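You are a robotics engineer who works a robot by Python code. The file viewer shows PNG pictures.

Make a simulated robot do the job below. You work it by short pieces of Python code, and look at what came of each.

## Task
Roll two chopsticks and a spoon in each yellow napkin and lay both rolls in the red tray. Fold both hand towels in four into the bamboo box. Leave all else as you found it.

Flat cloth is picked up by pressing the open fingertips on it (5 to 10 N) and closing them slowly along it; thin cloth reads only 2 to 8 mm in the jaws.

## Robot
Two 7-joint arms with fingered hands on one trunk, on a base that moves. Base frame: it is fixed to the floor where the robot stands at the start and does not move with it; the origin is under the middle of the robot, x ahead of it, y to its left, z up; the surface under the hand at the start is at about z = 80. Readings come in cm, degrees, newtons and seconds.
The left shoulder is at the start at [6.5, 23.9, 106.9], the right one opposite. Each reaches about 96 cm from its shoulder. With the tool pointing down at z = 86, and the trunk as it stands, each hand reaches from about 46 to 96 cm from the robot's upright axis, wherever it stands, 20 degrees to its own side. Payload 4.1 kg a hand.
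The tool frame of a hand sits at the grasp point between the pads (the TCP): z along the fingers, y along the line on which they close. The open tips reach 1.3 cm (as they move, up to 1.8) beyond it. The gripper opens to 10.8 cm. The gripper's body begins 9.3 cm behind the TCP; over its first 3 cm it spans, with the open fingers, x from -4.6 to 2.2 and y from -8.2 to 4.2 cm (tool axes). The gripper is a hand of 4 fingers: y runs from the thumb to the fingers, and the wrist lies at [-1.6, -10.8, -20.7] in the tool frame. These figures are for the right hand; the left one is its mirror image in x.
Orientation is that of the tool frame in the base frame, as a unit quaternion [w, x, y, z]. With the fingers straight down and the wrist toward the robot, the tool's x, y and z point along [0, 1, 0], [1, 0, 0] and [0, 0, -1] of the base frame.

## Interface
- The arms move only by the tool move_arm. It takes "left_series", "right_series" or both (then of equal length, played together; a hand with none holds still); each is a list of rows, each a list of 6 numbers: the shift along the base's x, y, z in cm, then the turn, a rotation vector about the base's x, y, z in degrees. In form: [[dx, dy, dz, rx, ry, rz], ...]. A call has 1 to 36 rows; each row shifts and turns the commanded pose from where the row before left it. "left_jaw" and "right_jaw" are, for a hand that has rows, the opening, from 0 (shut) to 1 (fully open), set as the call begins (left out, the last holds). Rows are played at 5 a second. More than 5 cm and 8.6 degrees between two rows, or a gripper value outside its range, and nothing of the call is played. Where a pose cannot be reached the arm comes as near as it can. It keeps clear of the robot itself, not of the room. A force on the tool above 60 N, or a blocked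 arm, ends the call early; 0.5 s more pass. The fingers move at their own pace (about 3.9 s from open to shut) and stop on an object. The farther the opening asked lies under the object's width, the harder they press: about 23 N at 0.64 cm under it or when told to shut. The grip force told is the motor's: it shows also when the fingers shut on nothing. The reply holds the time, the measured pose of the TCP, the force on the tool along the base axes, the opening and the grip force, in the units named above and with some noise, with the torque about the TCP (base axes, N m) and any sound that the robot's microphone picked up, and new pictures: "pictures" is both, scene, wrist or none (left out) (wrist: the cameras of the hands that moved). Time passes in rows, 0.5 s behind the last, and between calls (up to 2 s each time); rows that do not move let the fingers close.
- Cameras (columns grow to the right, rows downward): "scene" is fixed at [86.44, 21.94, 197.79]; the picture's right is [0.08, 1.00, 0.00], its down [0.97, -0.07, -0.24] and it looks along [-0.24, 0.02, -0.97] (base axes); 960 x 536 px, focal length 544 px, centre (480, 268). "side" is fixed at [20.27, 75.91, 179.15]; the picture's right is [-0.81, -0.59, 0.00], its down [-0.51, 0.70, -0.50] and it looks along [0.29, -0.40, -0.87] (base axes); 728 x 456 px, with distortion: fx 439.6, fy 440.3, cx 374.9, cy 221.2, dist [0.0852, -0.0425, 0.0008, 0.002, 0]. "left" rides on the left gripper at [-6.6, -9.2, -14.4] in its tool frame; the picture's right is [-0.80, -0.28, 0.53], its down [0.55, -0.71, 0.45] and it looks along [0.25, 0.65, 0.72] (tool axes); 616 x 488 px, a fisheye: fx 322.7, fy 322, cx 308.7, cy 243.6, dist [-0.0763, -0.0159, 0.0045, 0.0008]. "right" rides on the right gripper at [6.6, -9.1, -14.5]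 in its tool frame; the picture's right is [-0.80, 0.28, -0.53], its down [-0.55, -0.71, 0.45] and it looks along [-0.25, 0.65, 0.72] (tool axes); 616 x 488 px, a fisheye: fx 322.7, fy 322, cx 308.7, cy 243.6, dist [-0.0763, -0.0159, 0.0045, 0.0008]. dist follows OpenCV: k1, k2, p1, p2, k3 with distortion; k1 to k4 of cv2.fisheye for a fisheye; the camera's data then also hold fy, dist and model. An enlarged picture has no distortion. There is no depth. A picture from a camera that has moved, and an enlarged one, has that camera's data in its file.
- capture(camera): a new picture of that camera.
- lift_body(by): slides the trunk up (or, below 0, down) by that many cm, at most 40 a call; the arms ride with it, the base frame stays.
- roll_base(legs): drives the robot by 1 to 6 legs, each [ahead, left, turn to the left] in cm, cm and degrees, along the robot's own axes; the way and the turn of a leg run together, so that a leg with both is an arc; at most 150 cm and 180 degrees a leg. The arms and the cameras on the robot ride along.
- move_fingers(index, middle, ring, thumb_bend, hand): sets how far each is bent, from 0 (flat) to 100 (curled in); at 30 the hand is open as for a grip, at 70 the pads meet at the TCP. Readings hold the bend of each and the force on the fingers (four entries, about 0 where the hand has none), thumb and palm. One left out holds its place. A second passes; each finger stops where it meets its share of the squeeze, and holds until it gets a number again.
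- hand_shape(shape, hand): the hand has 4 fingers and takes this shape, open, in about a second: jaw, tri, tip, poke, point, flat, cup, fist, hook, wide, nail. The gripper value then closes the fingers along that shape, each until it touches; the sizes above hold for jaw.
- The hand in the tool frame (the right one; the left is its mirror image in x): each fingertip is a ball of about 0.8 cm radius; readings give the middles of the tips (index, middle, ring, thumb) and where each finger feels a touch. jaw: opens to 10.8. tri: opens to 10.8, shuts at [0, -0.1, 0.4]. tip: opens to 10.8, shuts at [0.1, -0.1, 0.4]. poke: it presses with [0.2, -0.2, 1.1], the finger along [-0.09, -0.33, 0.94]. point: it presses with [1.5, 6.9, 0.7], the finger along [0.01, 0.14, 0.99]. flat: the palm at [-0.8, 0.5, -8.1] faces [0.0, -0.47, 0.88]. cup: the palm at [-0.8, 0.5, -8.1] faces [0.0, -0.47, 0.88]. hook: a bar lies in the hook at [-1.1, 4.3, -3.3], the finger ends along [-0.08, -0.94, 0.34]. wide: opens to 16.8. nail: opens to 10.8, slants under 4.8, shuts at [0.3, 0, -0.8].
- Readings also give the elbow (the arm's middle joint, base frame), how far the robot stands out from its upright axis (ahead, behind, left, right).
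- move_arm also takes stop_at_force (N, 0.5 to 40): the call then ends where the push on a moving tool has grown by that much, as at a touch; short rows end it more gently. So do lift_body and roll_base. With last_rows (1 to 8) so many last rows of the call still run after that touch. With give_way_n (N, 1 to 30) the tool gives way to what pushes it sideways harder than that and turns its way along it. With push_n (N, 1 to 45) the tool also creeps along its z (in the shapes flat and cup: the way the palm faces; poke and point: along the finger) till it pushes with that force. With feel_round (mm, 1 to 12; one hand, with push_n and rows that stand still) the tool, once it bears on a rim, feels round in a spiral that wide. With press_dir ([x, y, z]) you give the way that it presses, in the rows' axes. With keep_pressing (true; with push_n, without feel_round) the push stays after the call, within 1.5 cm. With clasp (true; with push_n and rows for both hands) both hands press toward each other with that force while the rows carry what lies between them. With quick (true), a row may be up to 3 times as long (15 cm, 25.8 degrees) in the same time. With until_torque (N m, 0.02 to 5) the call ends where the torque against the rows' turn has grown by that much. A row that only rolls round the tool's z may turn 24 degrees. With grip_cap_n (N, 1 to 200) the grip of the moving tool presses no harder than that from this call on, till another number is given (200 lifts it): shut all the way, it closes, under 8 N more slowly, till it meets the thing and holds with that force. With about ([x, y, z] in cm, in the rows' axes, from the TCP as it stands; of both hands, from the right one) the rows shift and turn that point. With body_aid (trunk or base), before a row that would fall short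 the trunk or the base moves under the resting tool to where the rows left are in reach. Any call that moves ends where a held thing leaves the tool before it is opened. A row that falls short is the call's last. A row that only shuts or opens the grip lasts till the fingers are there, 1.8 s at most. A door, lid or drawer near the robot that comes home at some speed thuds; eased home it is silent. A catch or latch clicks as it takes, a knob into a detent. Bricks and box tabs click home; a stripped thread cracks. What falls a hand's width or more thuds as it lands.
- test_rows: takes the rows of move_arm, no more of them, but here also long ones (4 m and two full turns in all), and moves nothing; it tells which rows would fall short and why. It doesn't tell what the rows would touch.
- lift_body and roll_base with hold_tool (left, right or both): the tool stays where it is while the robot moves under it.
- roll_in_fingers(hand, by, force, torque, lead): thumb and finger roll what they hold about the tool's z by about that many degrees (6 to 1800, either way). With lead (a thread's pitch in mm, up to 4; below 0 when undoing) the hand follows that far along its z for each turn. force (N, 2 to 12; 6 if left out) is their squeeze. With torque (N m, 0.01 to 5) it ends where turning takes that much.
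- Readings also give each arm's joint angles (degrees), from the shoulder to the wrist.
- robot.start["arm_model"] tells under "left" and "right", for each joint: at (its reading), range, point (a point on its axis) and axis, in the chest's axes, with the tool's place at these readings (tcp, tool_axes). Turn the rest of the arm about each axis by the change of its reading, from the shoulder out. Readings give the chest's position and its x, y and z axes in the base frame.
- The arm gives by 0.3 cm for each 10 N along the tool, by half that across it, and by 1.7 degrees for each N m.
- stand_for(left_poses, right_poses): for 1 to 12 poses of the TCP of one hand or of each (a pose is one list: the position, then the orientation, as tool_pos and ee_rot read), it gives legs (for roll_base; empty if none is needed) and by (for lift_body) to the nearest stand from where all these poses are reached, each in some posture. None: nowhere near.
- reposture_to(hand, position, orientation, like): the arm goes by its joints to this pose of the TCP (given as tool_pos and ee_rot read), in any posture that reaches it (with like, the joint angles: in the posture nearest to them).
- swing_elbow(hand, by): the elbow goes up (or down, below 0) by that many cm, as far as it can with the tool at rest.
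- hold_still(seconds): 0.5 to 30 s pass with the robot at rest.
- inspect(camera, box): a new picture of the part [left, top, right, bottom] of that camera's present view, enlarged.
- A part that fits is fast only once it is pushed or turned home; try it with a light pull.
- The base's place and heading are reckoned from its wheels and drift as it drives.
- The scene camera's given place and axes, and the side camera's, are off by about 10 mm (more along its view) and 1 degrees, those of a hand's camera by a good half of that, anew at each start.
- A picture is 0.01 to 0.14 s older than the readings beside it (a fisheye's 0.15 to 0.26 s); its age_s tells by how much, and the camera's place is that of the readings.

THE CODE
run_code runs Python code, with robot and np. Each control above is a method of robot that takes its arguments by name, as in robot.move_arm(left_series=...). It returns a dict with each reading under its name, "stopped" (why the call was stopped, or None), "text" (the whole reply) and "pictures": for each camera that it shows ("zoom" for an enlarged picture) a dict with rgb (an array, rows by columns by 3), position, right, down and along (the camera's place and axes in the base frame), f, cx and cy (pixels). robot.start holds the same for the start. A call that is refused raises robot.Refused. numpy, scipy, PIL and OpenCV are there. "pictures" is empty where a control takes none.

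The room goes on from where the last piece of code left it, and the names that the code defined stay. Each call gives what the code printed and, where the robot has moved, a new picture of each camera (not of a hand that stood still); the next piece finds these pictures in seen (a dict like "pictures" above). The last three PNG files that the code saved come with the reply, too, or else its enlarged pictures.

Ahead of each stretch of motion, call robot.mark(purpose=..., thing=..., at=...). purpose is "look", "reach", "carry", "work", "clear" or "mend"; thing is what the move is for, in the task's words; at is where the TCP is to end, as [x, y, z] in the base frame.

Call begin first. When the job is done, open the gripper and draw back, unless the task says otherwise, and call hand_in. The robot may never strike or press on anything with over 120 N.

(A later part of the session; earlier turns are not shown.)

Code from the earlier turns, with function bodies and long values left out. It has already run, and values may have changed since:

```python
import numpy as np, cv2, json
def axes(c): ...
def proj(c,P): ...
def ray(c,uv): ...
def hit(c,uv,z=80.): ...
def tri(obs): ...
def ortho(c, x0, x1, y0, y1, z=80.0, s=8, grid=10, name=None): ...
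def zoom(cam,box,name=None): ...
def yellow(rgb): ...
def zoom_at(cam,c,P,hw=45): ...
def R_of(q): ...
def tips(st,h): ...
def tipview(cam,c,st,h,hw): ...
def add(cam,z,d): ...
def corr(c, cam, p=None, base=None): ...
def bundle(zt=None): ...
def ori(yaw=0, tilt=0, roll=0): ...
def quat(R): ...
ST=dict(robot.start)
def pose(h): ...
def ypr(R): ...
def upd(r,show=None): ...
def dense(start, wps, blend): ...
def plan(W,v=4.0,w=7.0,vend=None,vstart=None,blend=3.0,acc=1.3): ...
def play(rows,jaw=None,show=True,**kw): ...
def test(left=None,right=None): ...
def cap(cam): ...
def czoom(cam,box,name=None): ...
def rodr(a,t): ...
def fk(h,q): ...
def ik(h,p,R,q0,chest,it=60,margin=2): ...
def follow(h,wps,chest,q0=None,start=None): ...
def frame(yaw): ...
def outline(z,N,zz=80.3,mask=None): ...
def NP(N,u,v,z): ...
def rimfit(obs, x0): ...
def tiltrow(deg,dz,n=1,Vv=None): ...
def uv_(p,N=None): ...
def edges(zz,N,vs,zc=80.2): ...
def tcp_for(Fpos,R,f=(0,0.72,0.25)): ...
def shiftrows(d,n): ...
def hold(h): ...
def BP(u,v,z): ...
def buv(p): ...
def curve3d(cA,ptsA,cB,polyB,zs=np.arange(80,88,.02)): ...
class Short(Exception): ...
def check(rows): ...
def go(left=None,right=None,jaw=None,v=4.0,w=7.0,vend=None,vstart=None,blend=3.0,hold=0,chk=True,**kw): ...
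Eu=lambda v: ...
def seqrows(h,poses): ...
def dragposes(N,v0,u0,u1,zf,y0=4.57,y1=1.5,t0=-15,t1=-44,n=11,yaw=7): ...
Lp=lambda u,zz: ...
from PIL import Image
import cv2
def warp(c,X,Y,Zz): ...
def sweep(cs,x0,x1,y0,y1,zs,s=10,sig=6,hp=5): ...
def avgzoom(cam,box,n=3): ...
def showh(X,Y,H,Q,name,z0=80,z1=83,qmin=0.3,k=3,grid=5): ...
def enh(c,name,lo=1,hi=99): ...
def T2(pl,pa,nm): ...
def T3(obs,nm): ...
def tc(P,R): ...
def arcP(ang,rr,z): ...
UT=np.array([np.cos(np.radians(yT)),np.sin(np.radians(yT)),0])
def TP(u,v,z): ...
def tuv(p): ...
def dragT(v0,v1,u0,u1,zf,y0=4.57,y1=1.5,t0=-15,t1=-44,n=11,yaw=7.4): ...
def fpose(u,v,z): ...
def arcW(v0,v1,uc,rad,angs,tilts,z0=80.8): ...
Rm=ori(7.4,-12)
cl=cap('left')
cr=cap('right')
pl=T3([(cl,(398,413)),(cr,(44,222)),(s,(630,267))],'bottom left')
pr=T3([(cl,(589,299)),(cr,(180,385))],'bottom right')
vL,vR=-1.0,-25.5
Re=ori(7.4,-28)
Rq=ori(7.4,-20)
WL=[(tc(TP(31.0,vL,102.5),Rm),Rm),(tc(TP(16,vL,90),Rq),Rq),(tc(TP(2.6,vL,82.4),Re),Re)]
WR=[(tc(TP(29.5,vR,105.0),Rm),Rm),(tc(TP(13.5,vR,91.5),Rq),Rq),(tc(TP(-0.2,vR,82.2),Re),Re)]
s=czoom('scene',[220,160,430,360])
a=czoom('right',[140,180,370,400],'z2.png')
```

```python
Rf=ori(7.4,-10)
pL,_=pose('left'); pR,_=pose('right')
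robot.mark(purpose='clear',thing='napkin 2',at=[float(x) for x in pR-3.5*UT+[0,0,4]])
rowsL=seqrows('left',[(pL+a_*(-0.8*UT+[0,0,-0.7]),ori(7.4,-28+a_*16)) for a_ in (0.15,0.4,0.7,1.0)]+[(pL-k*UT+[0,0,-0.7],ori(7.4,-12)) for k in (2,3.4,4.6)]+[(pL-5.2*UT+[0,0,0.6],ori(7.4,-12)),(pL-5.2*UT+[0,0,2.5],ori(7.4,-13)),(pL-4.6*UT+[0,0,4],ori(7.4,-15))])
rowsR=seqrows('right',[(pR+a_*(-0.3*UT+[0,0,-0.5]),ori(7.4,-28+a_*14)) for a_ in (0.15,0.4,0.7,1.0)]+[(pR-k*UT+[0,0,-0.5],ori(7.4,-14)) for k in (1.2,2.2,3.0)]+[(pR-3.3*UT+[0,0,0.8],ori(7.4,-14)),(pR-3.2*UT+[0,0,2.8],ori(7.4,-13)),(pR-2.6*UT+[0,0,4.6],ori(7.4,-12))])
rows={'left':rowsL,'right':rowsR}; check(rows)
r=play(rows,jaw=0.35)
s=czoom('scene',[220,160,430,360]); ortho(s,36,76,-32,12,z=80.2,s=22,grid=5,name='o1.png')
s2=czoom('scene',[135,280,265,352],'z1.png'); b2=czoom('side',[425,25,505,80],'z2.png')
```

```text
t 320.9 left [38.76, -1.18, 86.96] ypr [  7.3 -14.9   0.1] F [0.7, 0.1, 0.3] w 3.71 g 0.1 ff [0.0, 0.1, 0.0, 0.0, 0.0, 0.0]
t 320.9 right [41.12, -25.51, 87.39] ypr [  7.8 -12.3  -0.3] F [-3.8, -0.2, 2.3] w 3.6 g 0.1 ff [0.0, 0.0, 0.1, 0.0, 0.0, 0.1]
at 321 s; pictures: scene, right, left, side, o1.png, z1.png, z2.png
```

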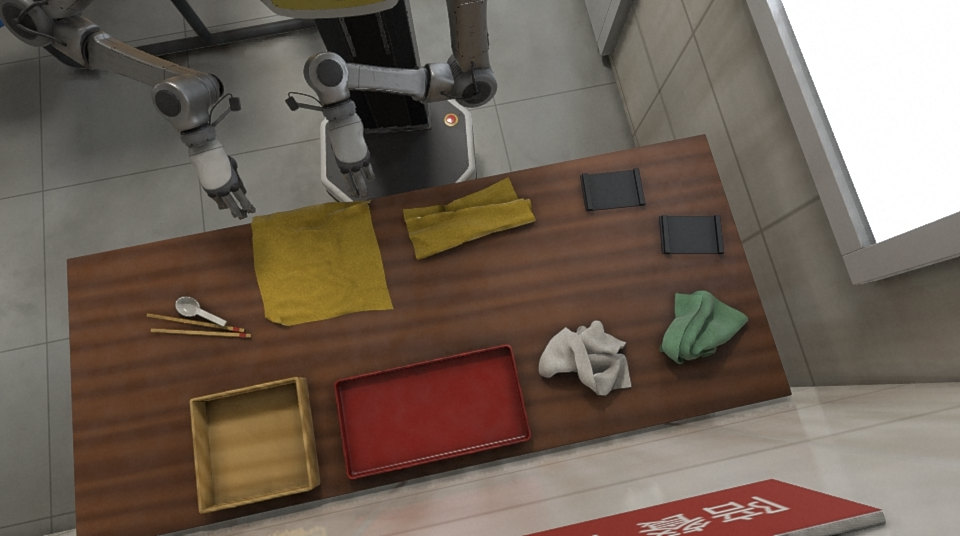

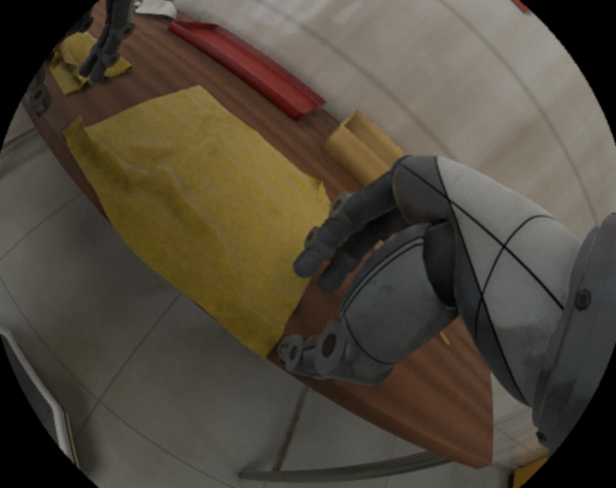

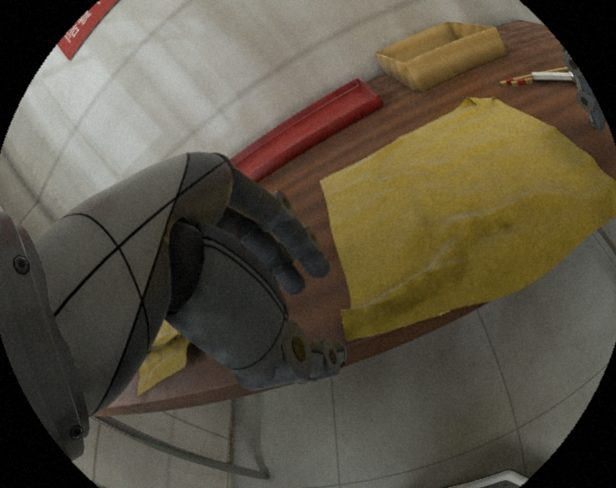

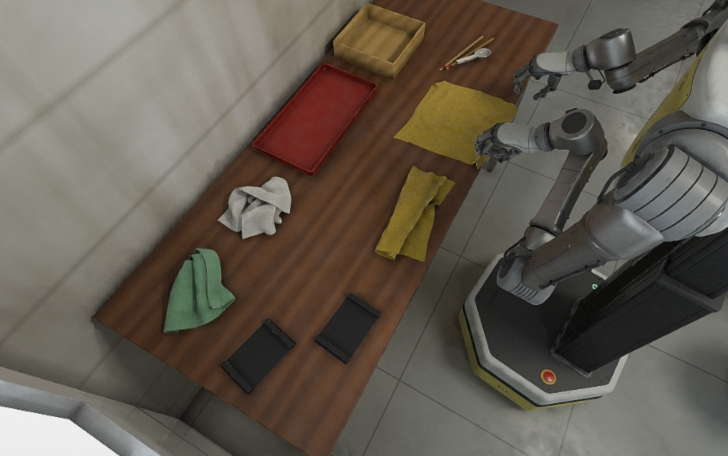

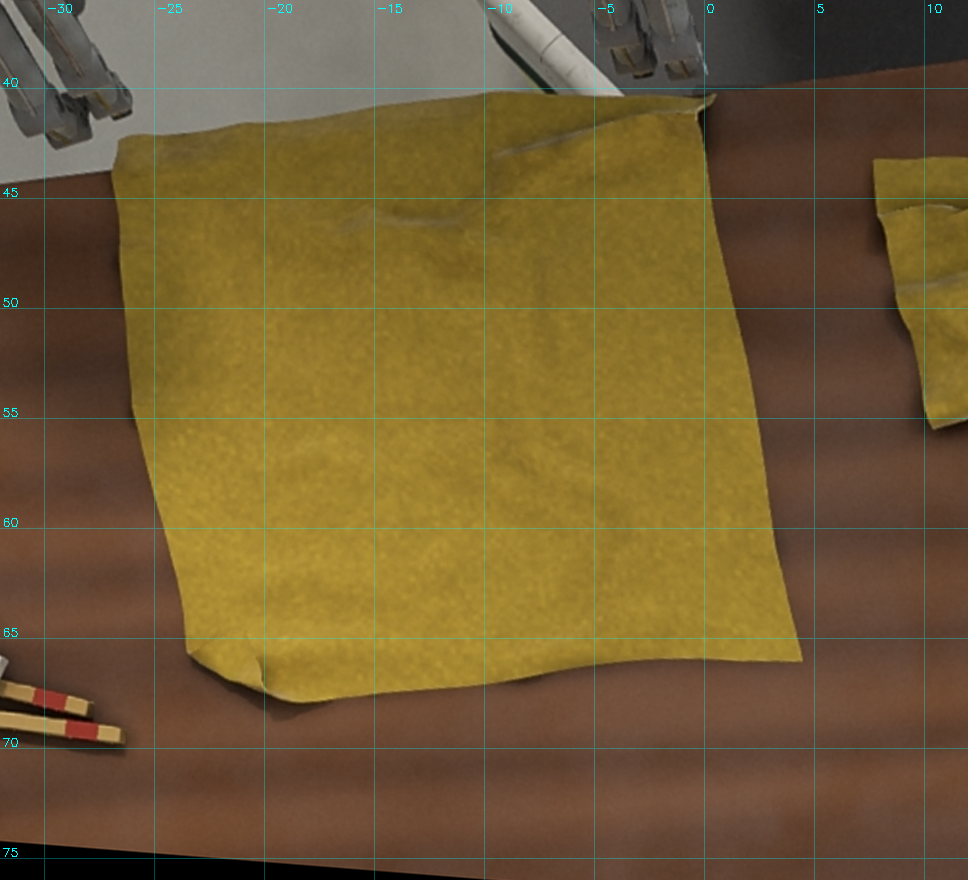

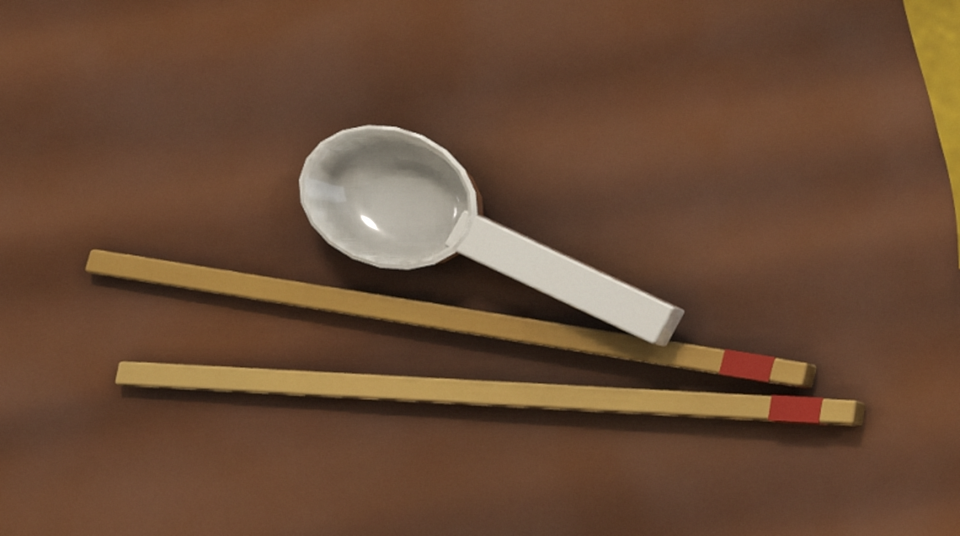

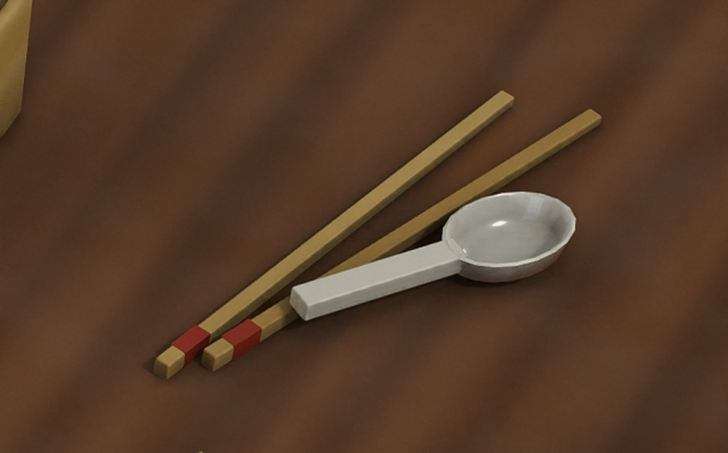

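```python
h_end=T3([(s2,(665,325)),(b2,(300,296))],'handle end top mid')
h1=T3([(s2,(674,306)),(b2,(307,308))],'handle end near corner'); h2=T3([(s2,(655,344)),(b2,(294,287))],'handle end far corner')
hr=T3([(s2,(463,232)),(b2,(455,249))],'handle root')
bt=T3([(s2,(303,172)),(b2,(572,212))],'bowl tip')
c1a=T3([(s2,(855,412)),(b2,(167,358))],'c1 red'); c1b=T3([(s2,(119,372)),(b2,(508,95))],'c1 tip')
c2a=T3([(s2,(808,374)),(b2,(214,350))],'c2 red'); c2b=T3([(s2,(90,260)),(b2,(595,114))],'c2 tip')
for k,P in dict(h_end=h_end,hr=hr,bt=bt,c1a=c1a,c1b=c1b,c2a=c2a,c2b=c2b).items(): print(k,tuv(P))
print('napkin',tuv([[42.2,-26.6,0],[40.5,0,0],[66,4.4,0],[67.9,-19,0],[65.6,-23.5,0],[50,-26.3,0],[50,1.3,0]]))
```

```text
handle end top mid [ 66.64 -31.48  81.76] [0.05, 0.05]
handle end near corner [ 66.12 -31.25  81.64] [0.0, 0.0]
handle end far corner [ 67.14 -31.82  81.68] [0.09, 0.09]
handle root [ 63.33 -37.68  81.35] [0.07, 0.07]
bowl tip [ 60.98 -42.87  80.71] [0.14, 0.14]
c1 red [ 69.42 -26.34  80.95] [0.16, 0.16]
c1 tip [ 66.54 -48.07  80.36] [0.03, 0.03]
c2 red [ 68.2  -27.73  80.97] [0.17, 0.17]
c2 tip [ 63.14 -49.12  80.35] [0.02, 0.02]
h_end [[ 21.89 -34.58]]
hr [[ 17.81 -40.31]]
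bt [[ 14.82 -45.15]]
c1a [[ 25.31 -29.84]]
c1b [[ 19.66 -51.02]]
c2a [[ 23.92 -31.07]]
c2b [[ 16.15 -51.63]]
napkin [[-1.720e+00 -2.660e+01]
 [ 2.000e-02 -0.000e+00]
 [ 2.587e+01  1.080e+00]
 [ 2.475e+01 -2.237e+01]
 [ 2.189e+01 -2.654e+01]
 [ 6.060e+00 -2.731e+01]
 [ 9.610e+00  6.000e-02]]
at 321 s; pictures: none, as the robot has not moved
```

```python
def dirs(yaw): a_=np.radians(yaw); return np.array([np.cos(a_),np.sin(a_),0]),np.array([-np.sin(a_),np.cos(a_),0])
gs=TP(19.09,-38.4,0); us,vs=dirs(-24)
Rs=ori(-24,0)
p1=gs-0.2*us+[0,0,81.98]
robot.mark(purpose='reach',thing='spoon of napkin 2',at=[float(x) for x in p1])
r=go(right=[(np.array([52,-30,89.5]),ori(-8,-5)),(p1+[0,0,3.5],Rs),(p1,Rs)],jaw=0.28,v=4,vend=0.7)
print(tuv(tips(ST,'right')),tips(ST,'right')[:,2].round(2))
a=czoom('right',[220,220,380,380],'z2.png')
```

```text
t 323.3 right [64.25, -35.58, 81.94] ypr [-24.1   0.2  -0. ] F [-2.6, -1.6, 2.4] w 3.13 g 0.0 ff [0.1, 0.1, 0.1, 0.0, 0.0, 0.0]
[[ 21.54 -38.41]
 [ 20.58 -40.08]
 [ 17.14 -40.52]
 [ 16.88 -37.51]] [81.6  81.59 87.95 81.63]
at 323 s; pictures: scene, right, side, z2.png
```

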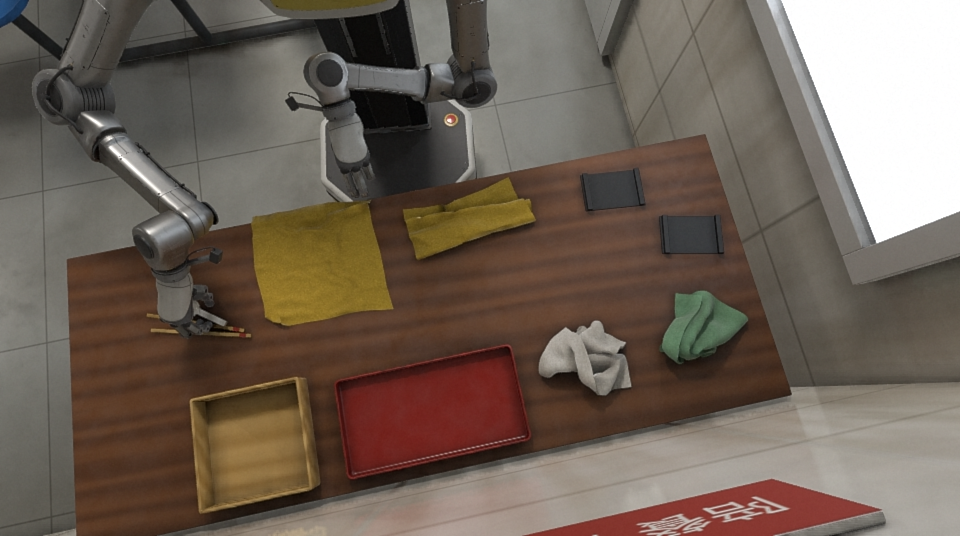

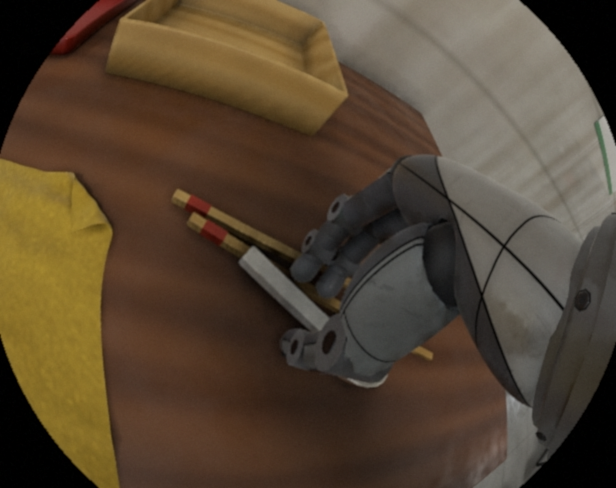

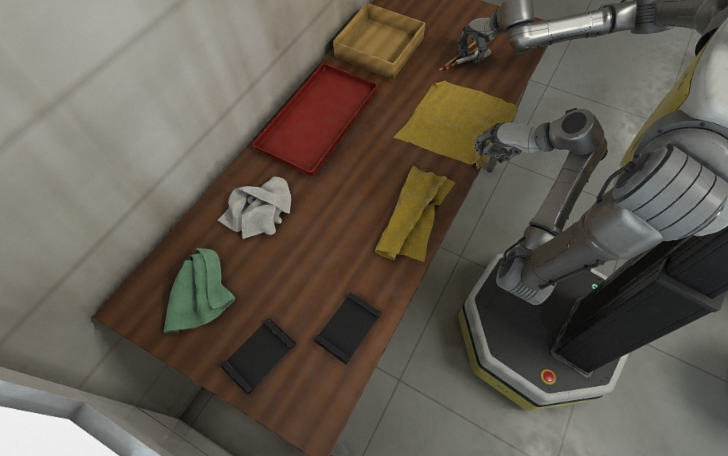

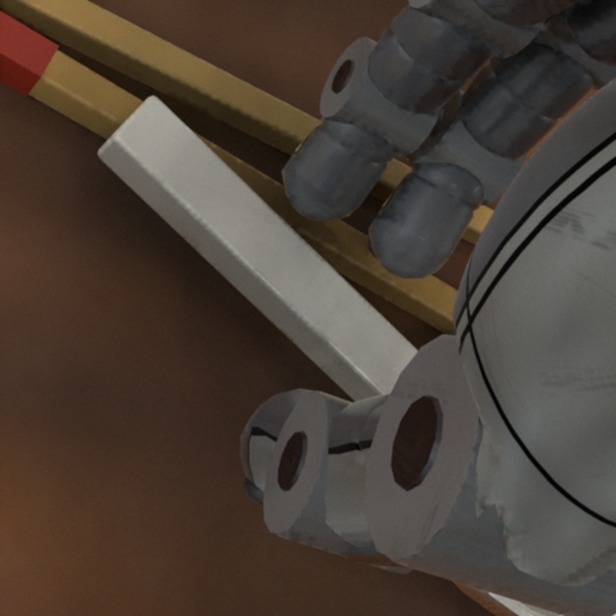

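```python
Rs2=ori(-13,0); us2,vs2=dirs(-17)
p2=p1-2.2*us2+0.1*vs2
rows=seqrows('right',[(p1-0.7*us2,ori(-22,0)),(p1-1.5*us2,ori(-17,0)),(p2+[0,0,-0.1],Rs2),(p2+[0,0,-0.42],Rs2)])
r=play({'right':rows})
r=play({'right':[[0]*6]*3},jaw=0,grip_cap_n=8)
print(tuv(tips(ST,'right')),tips(ST,'right')[:,2].round(2),r.get('right_touch'))
a=czoom('right',[220,220,400,400],'z2.png'); b2=czoom('side',[430,15,520,80],'z1.png')
```

```text
t 324.6 right [62.05, -34.81, 81.62] ypr [-13.   -0.2   0. ] F [-1.6, -0.8, 1.3] w 3.13 g 0.0 ff [0.1, 0.0, 0.0, 0.0, 0.0, 0.0]
t 326.9 right [62.03, -34.79, 81.6] ypr [-13.   -0.2   0. ] F [-1.2, -0.6, 1.4] w 0.96 g 8.1 ff [3.6, 3.3, 0.0, 0.2, 6.8, 0.0]
[[ 17.94 -36.65]
 [ 17.69 -38.5 ]
 [ 15.6  -39.76]
 [ 15.51 -37.01]] [81.1  81.23 88.39 81.33] [[0.92, 0.29, 0.41], [-0.93, 0.56, 0.45], None, [0.1, -0.79, 0.32]]
at 327 s; pictures: scene, right, side, z2.png, z1.png
```

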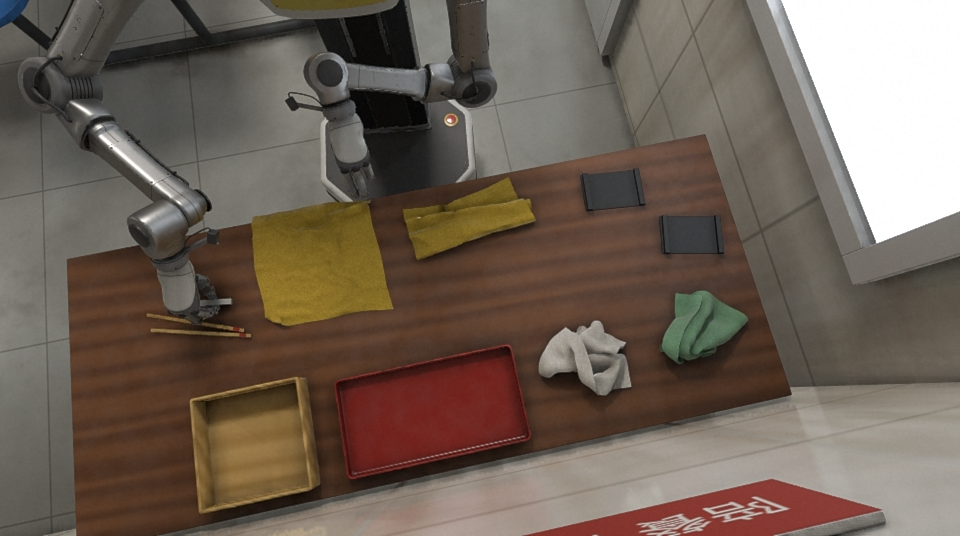

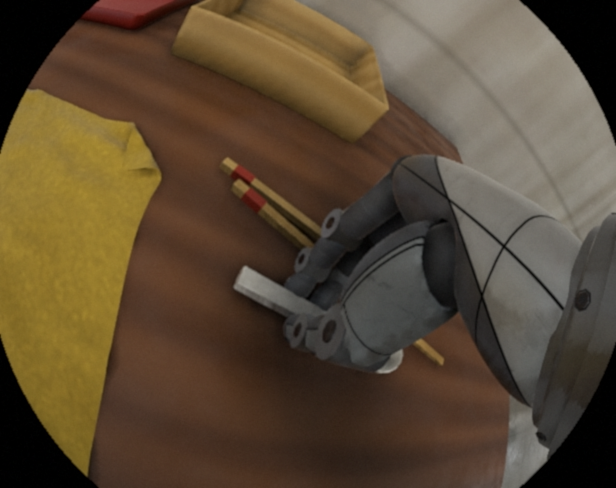

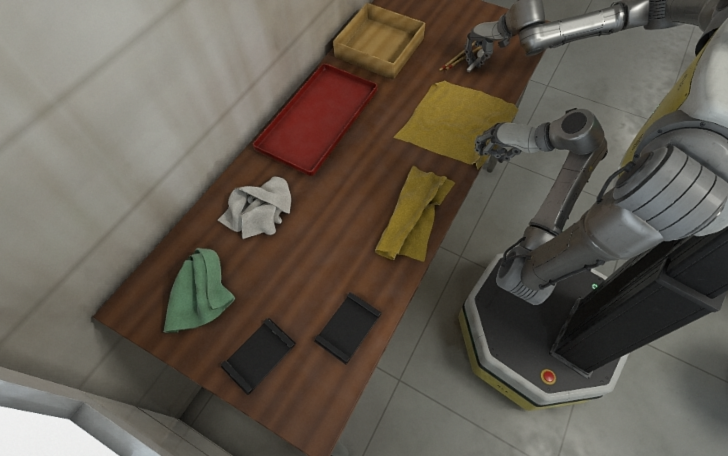

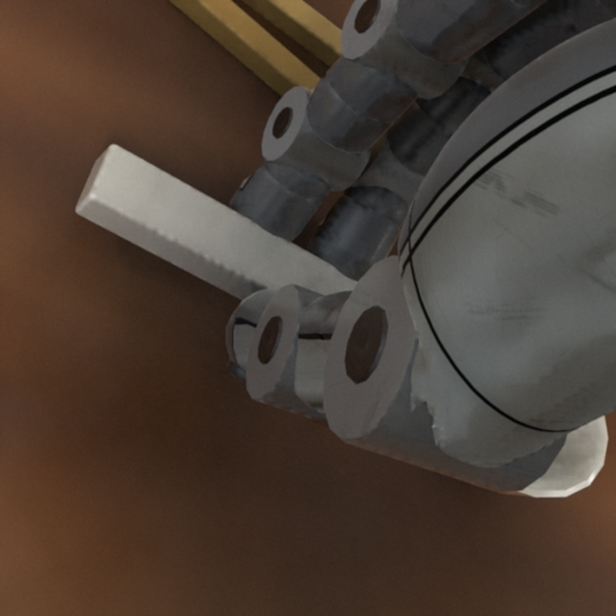

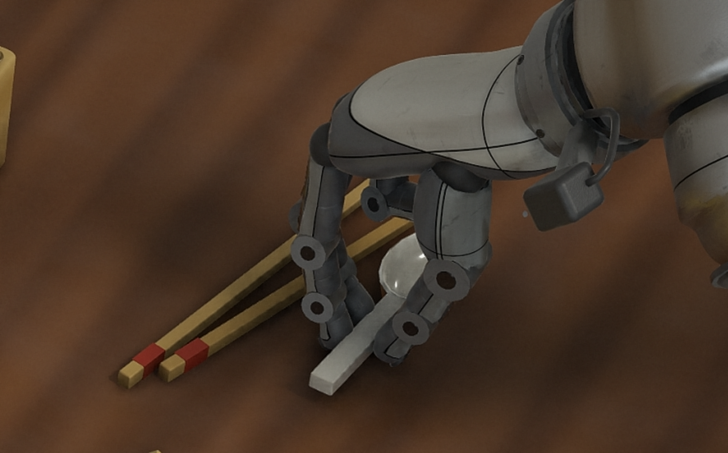

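```python
he=T3([(a,(101,176)),(b2,(323,377))],'handle end'); hroot=T3([(b2,(392,296)),(a,(400,330))],'(root rough)')
hroot=hit(b2,(392,296),81.45)[0]; print(hroot)
d=he-hroot; ys=np.degrees(np.arctan2(-d[0],d[1])); print('spoon yaw',ys)
pS,RS=pose('right'); us,vs=dirs(-5.5)
bowl=he-10.1*vs; bowl[2]=pS[2]; off=RS.inv().apply(bowl-pS); print(off)
Rp=ori(-13+(7.4+5.5),0)
pp=TP(8.3,-15.5,pS[2]+0.2)-Rp.apply(off); print(pp,tuv(pp))
robot.mark(purpose='carry',thing='spoon onto napkin 2',at=[float(x) for x in pp])
pL,RL=pose('left')
r=go(right=[(pS+[-0.3,0.5,3.5],RS),(pp+[0.5,-2,3.5],Rp),(pp,Rp)],left=[(pL+[0,3,1],RL),(np.array([38.5,13,88.5]),RL),(np.array([38.5,14,88.5]),RL)],v=3.5,vend=0.6)
a=czoom('right',[180,200,420,440],'z2.png'); b2=czoom('side',[420,70,530,170],'z1.png')
```

```text
handle end [ 61.76 -30.52  81.64] [0.0, 0.0]
(root rough) [ 62.02 -37.41  81.19] [0.04, 0.04]
[ 61.96 -37.15  81.45]
spoon yaw 1.7278554936517352
[-5.87660964e+00 -6.68648560e-01 -2.69878367e-03]
[50.62122577 -8.38974632 81.79730122] [[ 8.98 -9.62]]
t 330.5 left [38.43, 13.92, 88.45] ypr [  7.4 -15.2  -0.1] F [-1.3, -1.1, 3.1] w 3.71 g 0.0 ff [0.0, 0.0, 0.0, 0.0, 0.1, 0.0]
t 330.5 right [50.6, -8.44, 81.84] ypr [-0.1 -0.2  0. ] F [-1.1, -0.9, 1.3] w 0.96 g 8.0 ff [3.6, 3.0, 0.0, 0.0, 6.6, 0.0]
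at 331 s; pictures: scene, right, left, side, z2.png, z1.png
```

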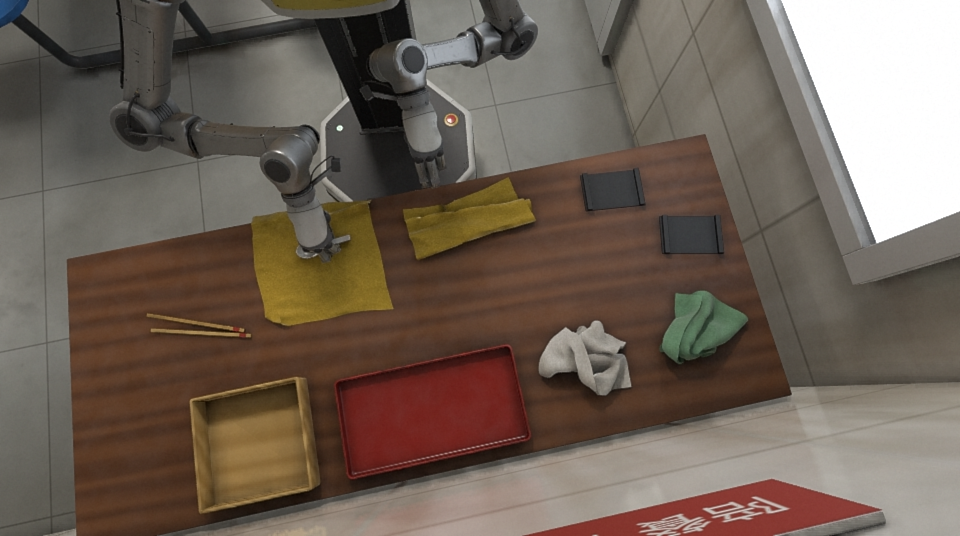

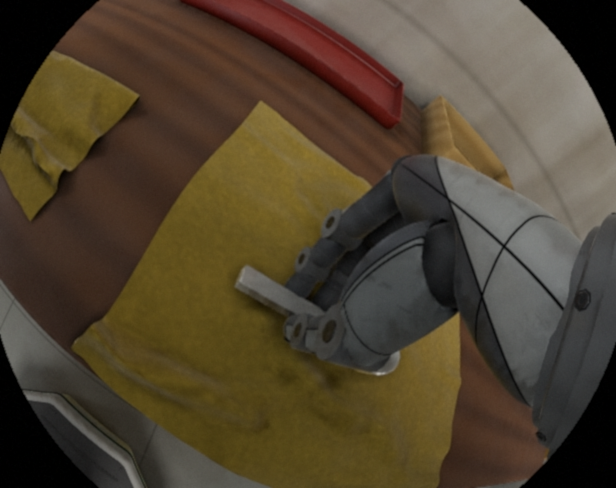

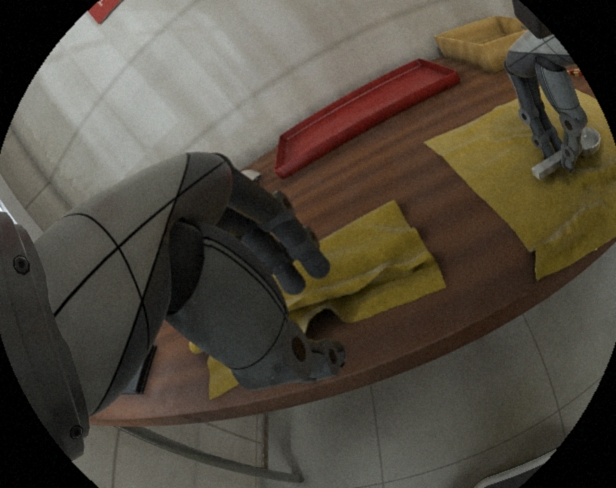

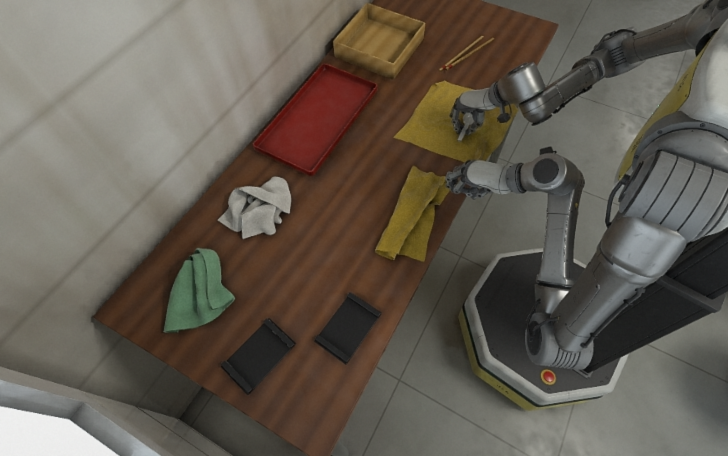

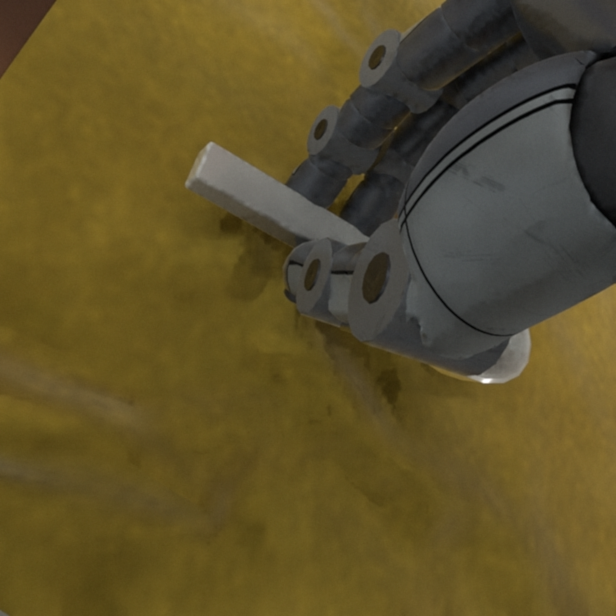

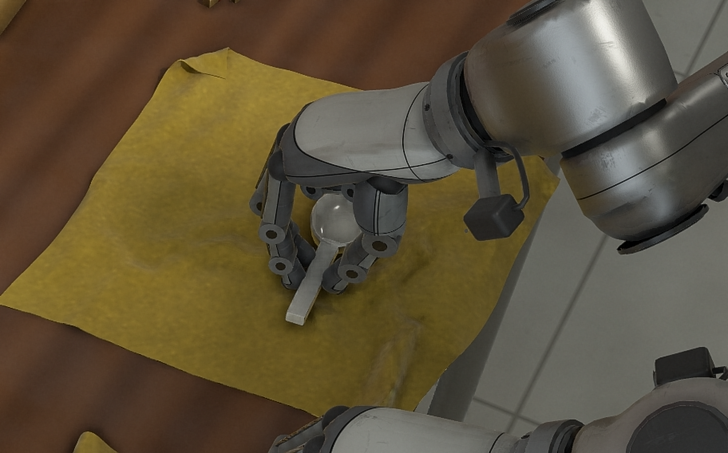

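```python
p,R=pose('right'); Rp2=ori(-7.2,0); p3=p-0.55*UT+[0,0,-0.08]
r=play({'right':seqrows('right',[(p3,Rp2)])},show=False)
r=play({'right':[[0]*6]*2+[[0,0,0.3,0,0,0],[0,0,0.8,0,0,0]]},jaw=0.43,show=False)
gc=TP(21.26,-40.9,0); Rc=ori(-10.4,0)
robot.mark(purpose='reach',thing='two chopsticks of napkin 2',at=[float(x) for x in gc+[0,0,81.3]])
r=go(right=[(p3+[0,-1,4.5],Rp2),(gc+[-1,3,86],Rc),(gc+[0,0,83.2],Rc)],v=4,vend=0.8)
print(tuv(tips(ST,'right')),tips(ST,'right')[:,2].round(2))
a=czoom('right',[150,170,400,400]); im=a['rgb'].copy()
for P in (c1a,c2a,(c1a+c1b)/2,(c2a+c2b)/2):
    P=np.array(P); P[2]=80.72; uv=proj(a,P[None])[0]; cv2.circle(im,(int(uv[0]),int(uv[1])),3,(0,0,255),-1)
Image.fromarray(im).save('z2.png'); s=czoom('scene',[240,190,400,330]); ortho(s,36,70,-30,8,z=80.8,s=24,grid=5,name='o1.png')
```

```text
t 337.0 right [66.83, -37.78, 83.16] ypr [-10.4   0.   -0.3] F [-1.1, -0.2, 0.8] w 4.73 g 0.1 ff [0.0, 0.0, 0.1, 0.0, 0.0, 0.1]
[[ 24.49 -40.34]
 [ 24.16 -42.37]
 [ 20.02 -43.35]
 [ 18.1  -40.58]] [82.76 82.76 89.12 82.89]
at 337 s; pictures: scene, right, side, z2.png, o1.png
```

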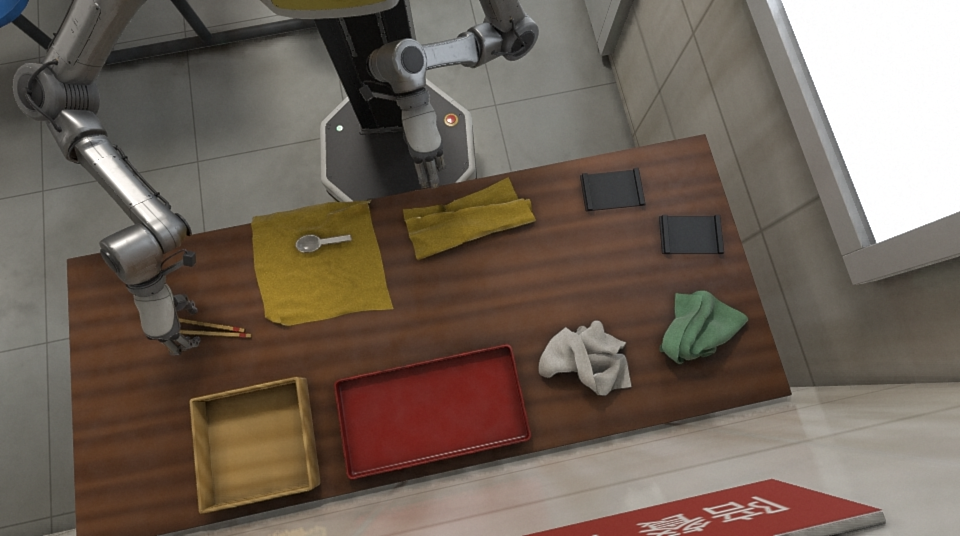

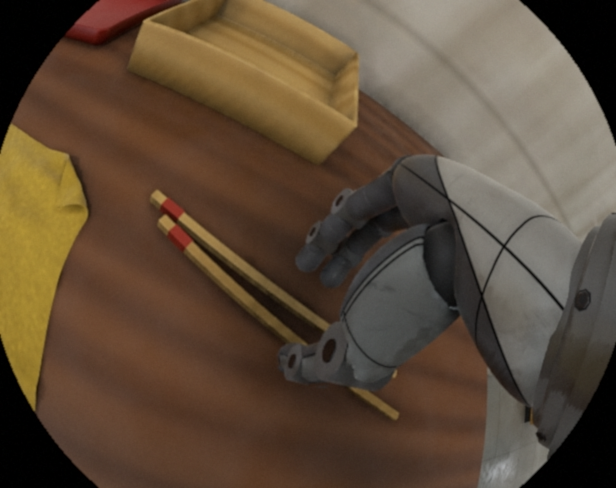

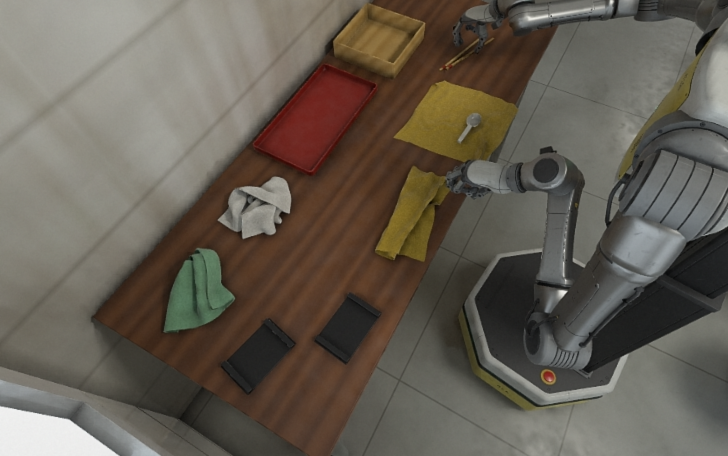

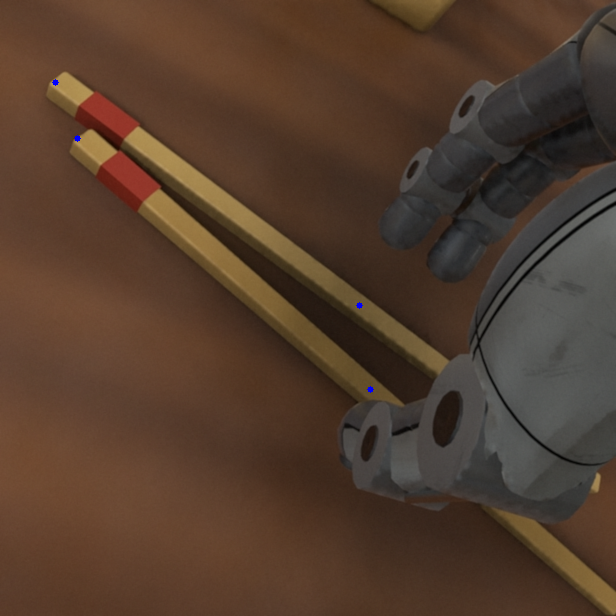

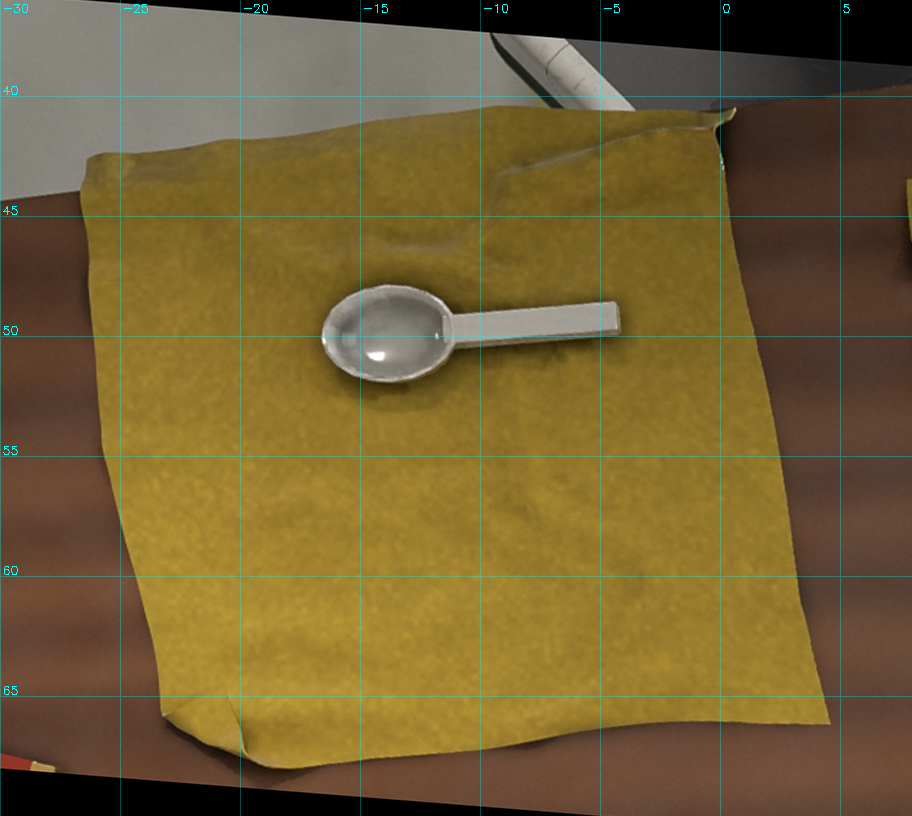

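```python
r=go(right=[(gc+[0,0,81.3],Rc)],v=0.8,stop_at_force=5)
r=play({'right':[[0]*6]*9},jaw=0,grip_cap_n=8,push_n=3.5)
print(tuv(tips(ST,'right')),tips(ST,'right')[:,2].round(2),r.get('right_touch'))
a=czoom('right',[200,200,400,400],'z2.png'); b2=czoom('side',[425,10,515,80],'z1.png')
```

```text
t 338.1 right [66.74, -37.89, 81.33] ypr [-10.4   0.3   0.4] F [-1.2, -3.1, 1.5] w 4.73 g 0.1 ff [0.0, 0.0, 0.0, 0.0, 0.1, 0.0]
t 343.2 right [66.8, -37.82, 81.64] ypr [-10.4   0.3   0.4] F [-0.7, -1.5, 3.6] w 0.29 g 7.9 ff [2.6, 1.9, 0.0, 0.0, 5.3, 0.0]
[[ 21.8  -40.2 ]
 [ 21.52 -41.87]
 [ 20.31 -43.58]
 [ 20.23 -40.6 ]] [81.27 81.44 88.7  81.48] [[1.26, 0.34, 1.12], [-0.54, 0.21, 1.15], None, [-0.42, -1.22, 1.1]]
at 343 s; pictures: scene, right, side, z2.png, z1.png
```

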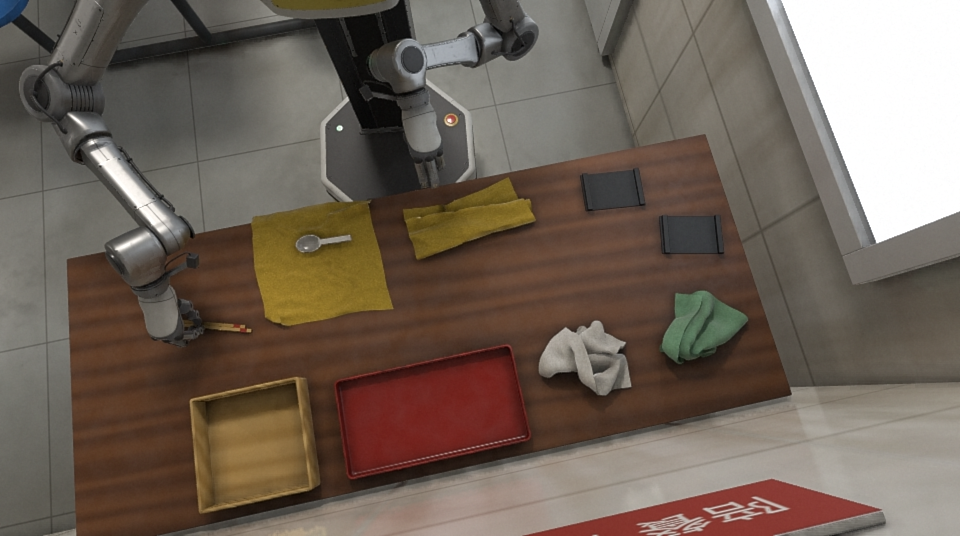

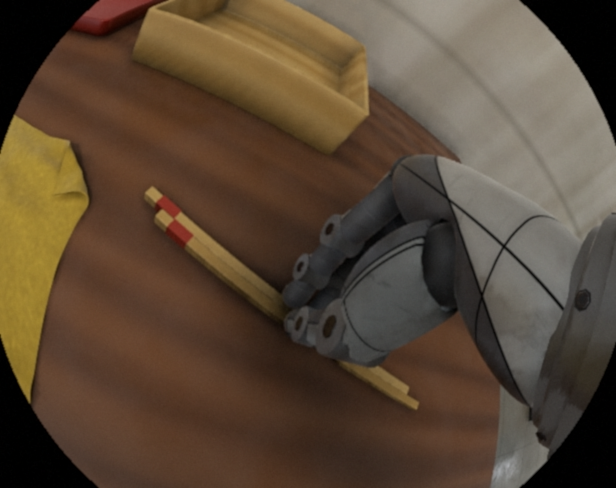

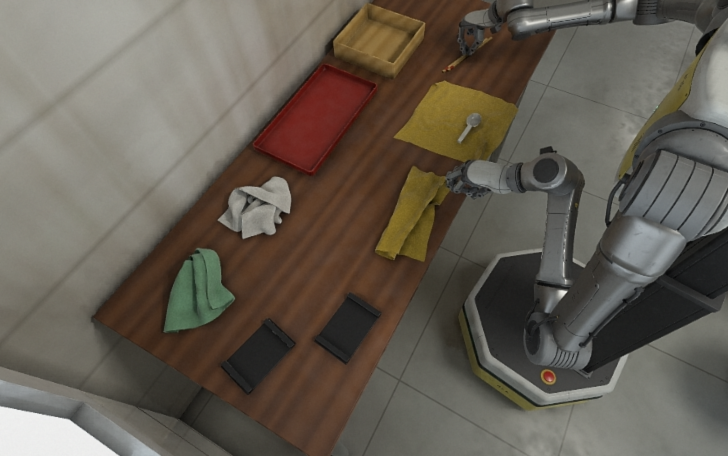

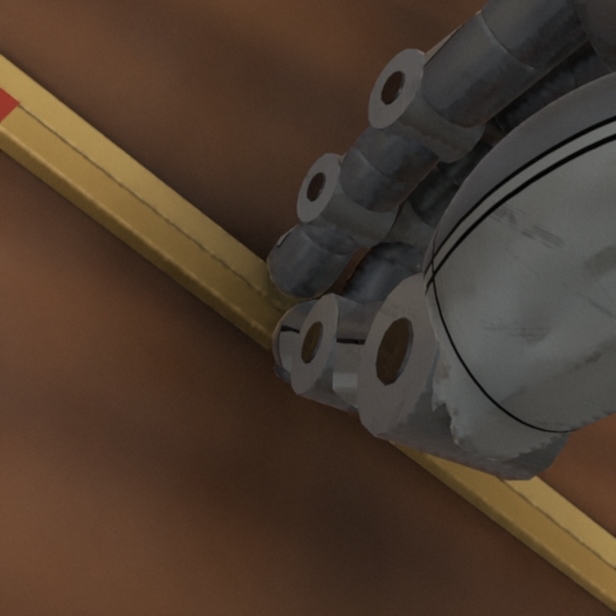

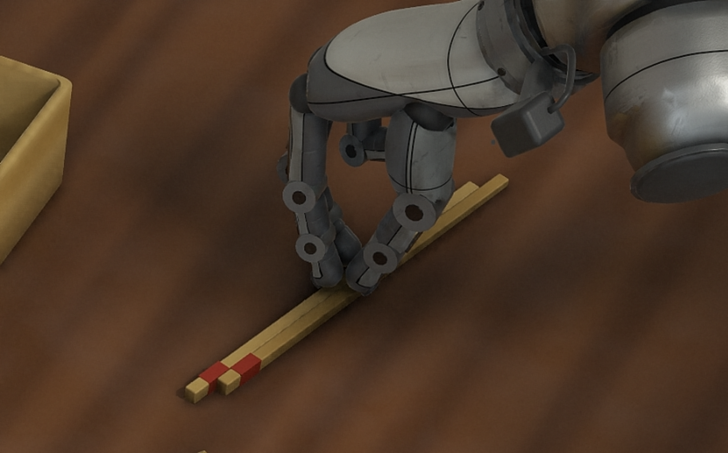

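```python
p,R=pose('right')
cen_t=np.array([0.0,-0.47,1.25])   # pair centre in tool frame
Rp=ori(7.4+3.0,0)
pp=TP(4.9,-13.5,81.55)-Rp.apply(cen_t)
robot.mark(purpose='carry',thing='two chopsticks onto napkin 2',at=[float(x) for x in pp])
r=play({'right':[[0,0,0.6,0,0,0],[0,0,0.8,0,0,0],[0,0,0.8,0,0,0]]})
print(r['stopped'],r.get('right_touch'))
if not r['stopped'] and r['right_finger forces'][4]>2:
    r=go(right=[(np.array([55,-26,84.5]),ori(3,0)),(pp+[0,-1,1.2],Rp),(pp,Rp)],v=2.8,w=5,vend=0.6)
    print(r['stopped'],r.get('right_touch'))
a=czoom('right',[140,170,440,440],'z2.png'); b2=czoom('side',[420,70,530,170],'z1.png')
```

```text
t 344.3 right [66.75, -37.89, 83.71] ypr [-10.4   0.3   0.4] F [-2.8, -1.3, 0.9] w 0.0 g 4.0 ff [0.1, 0.1, 0.0, 0.0, 0.1, 0.0]
None None
at 344 s; pictures: scene, right, side, z2.png, z1.png
```

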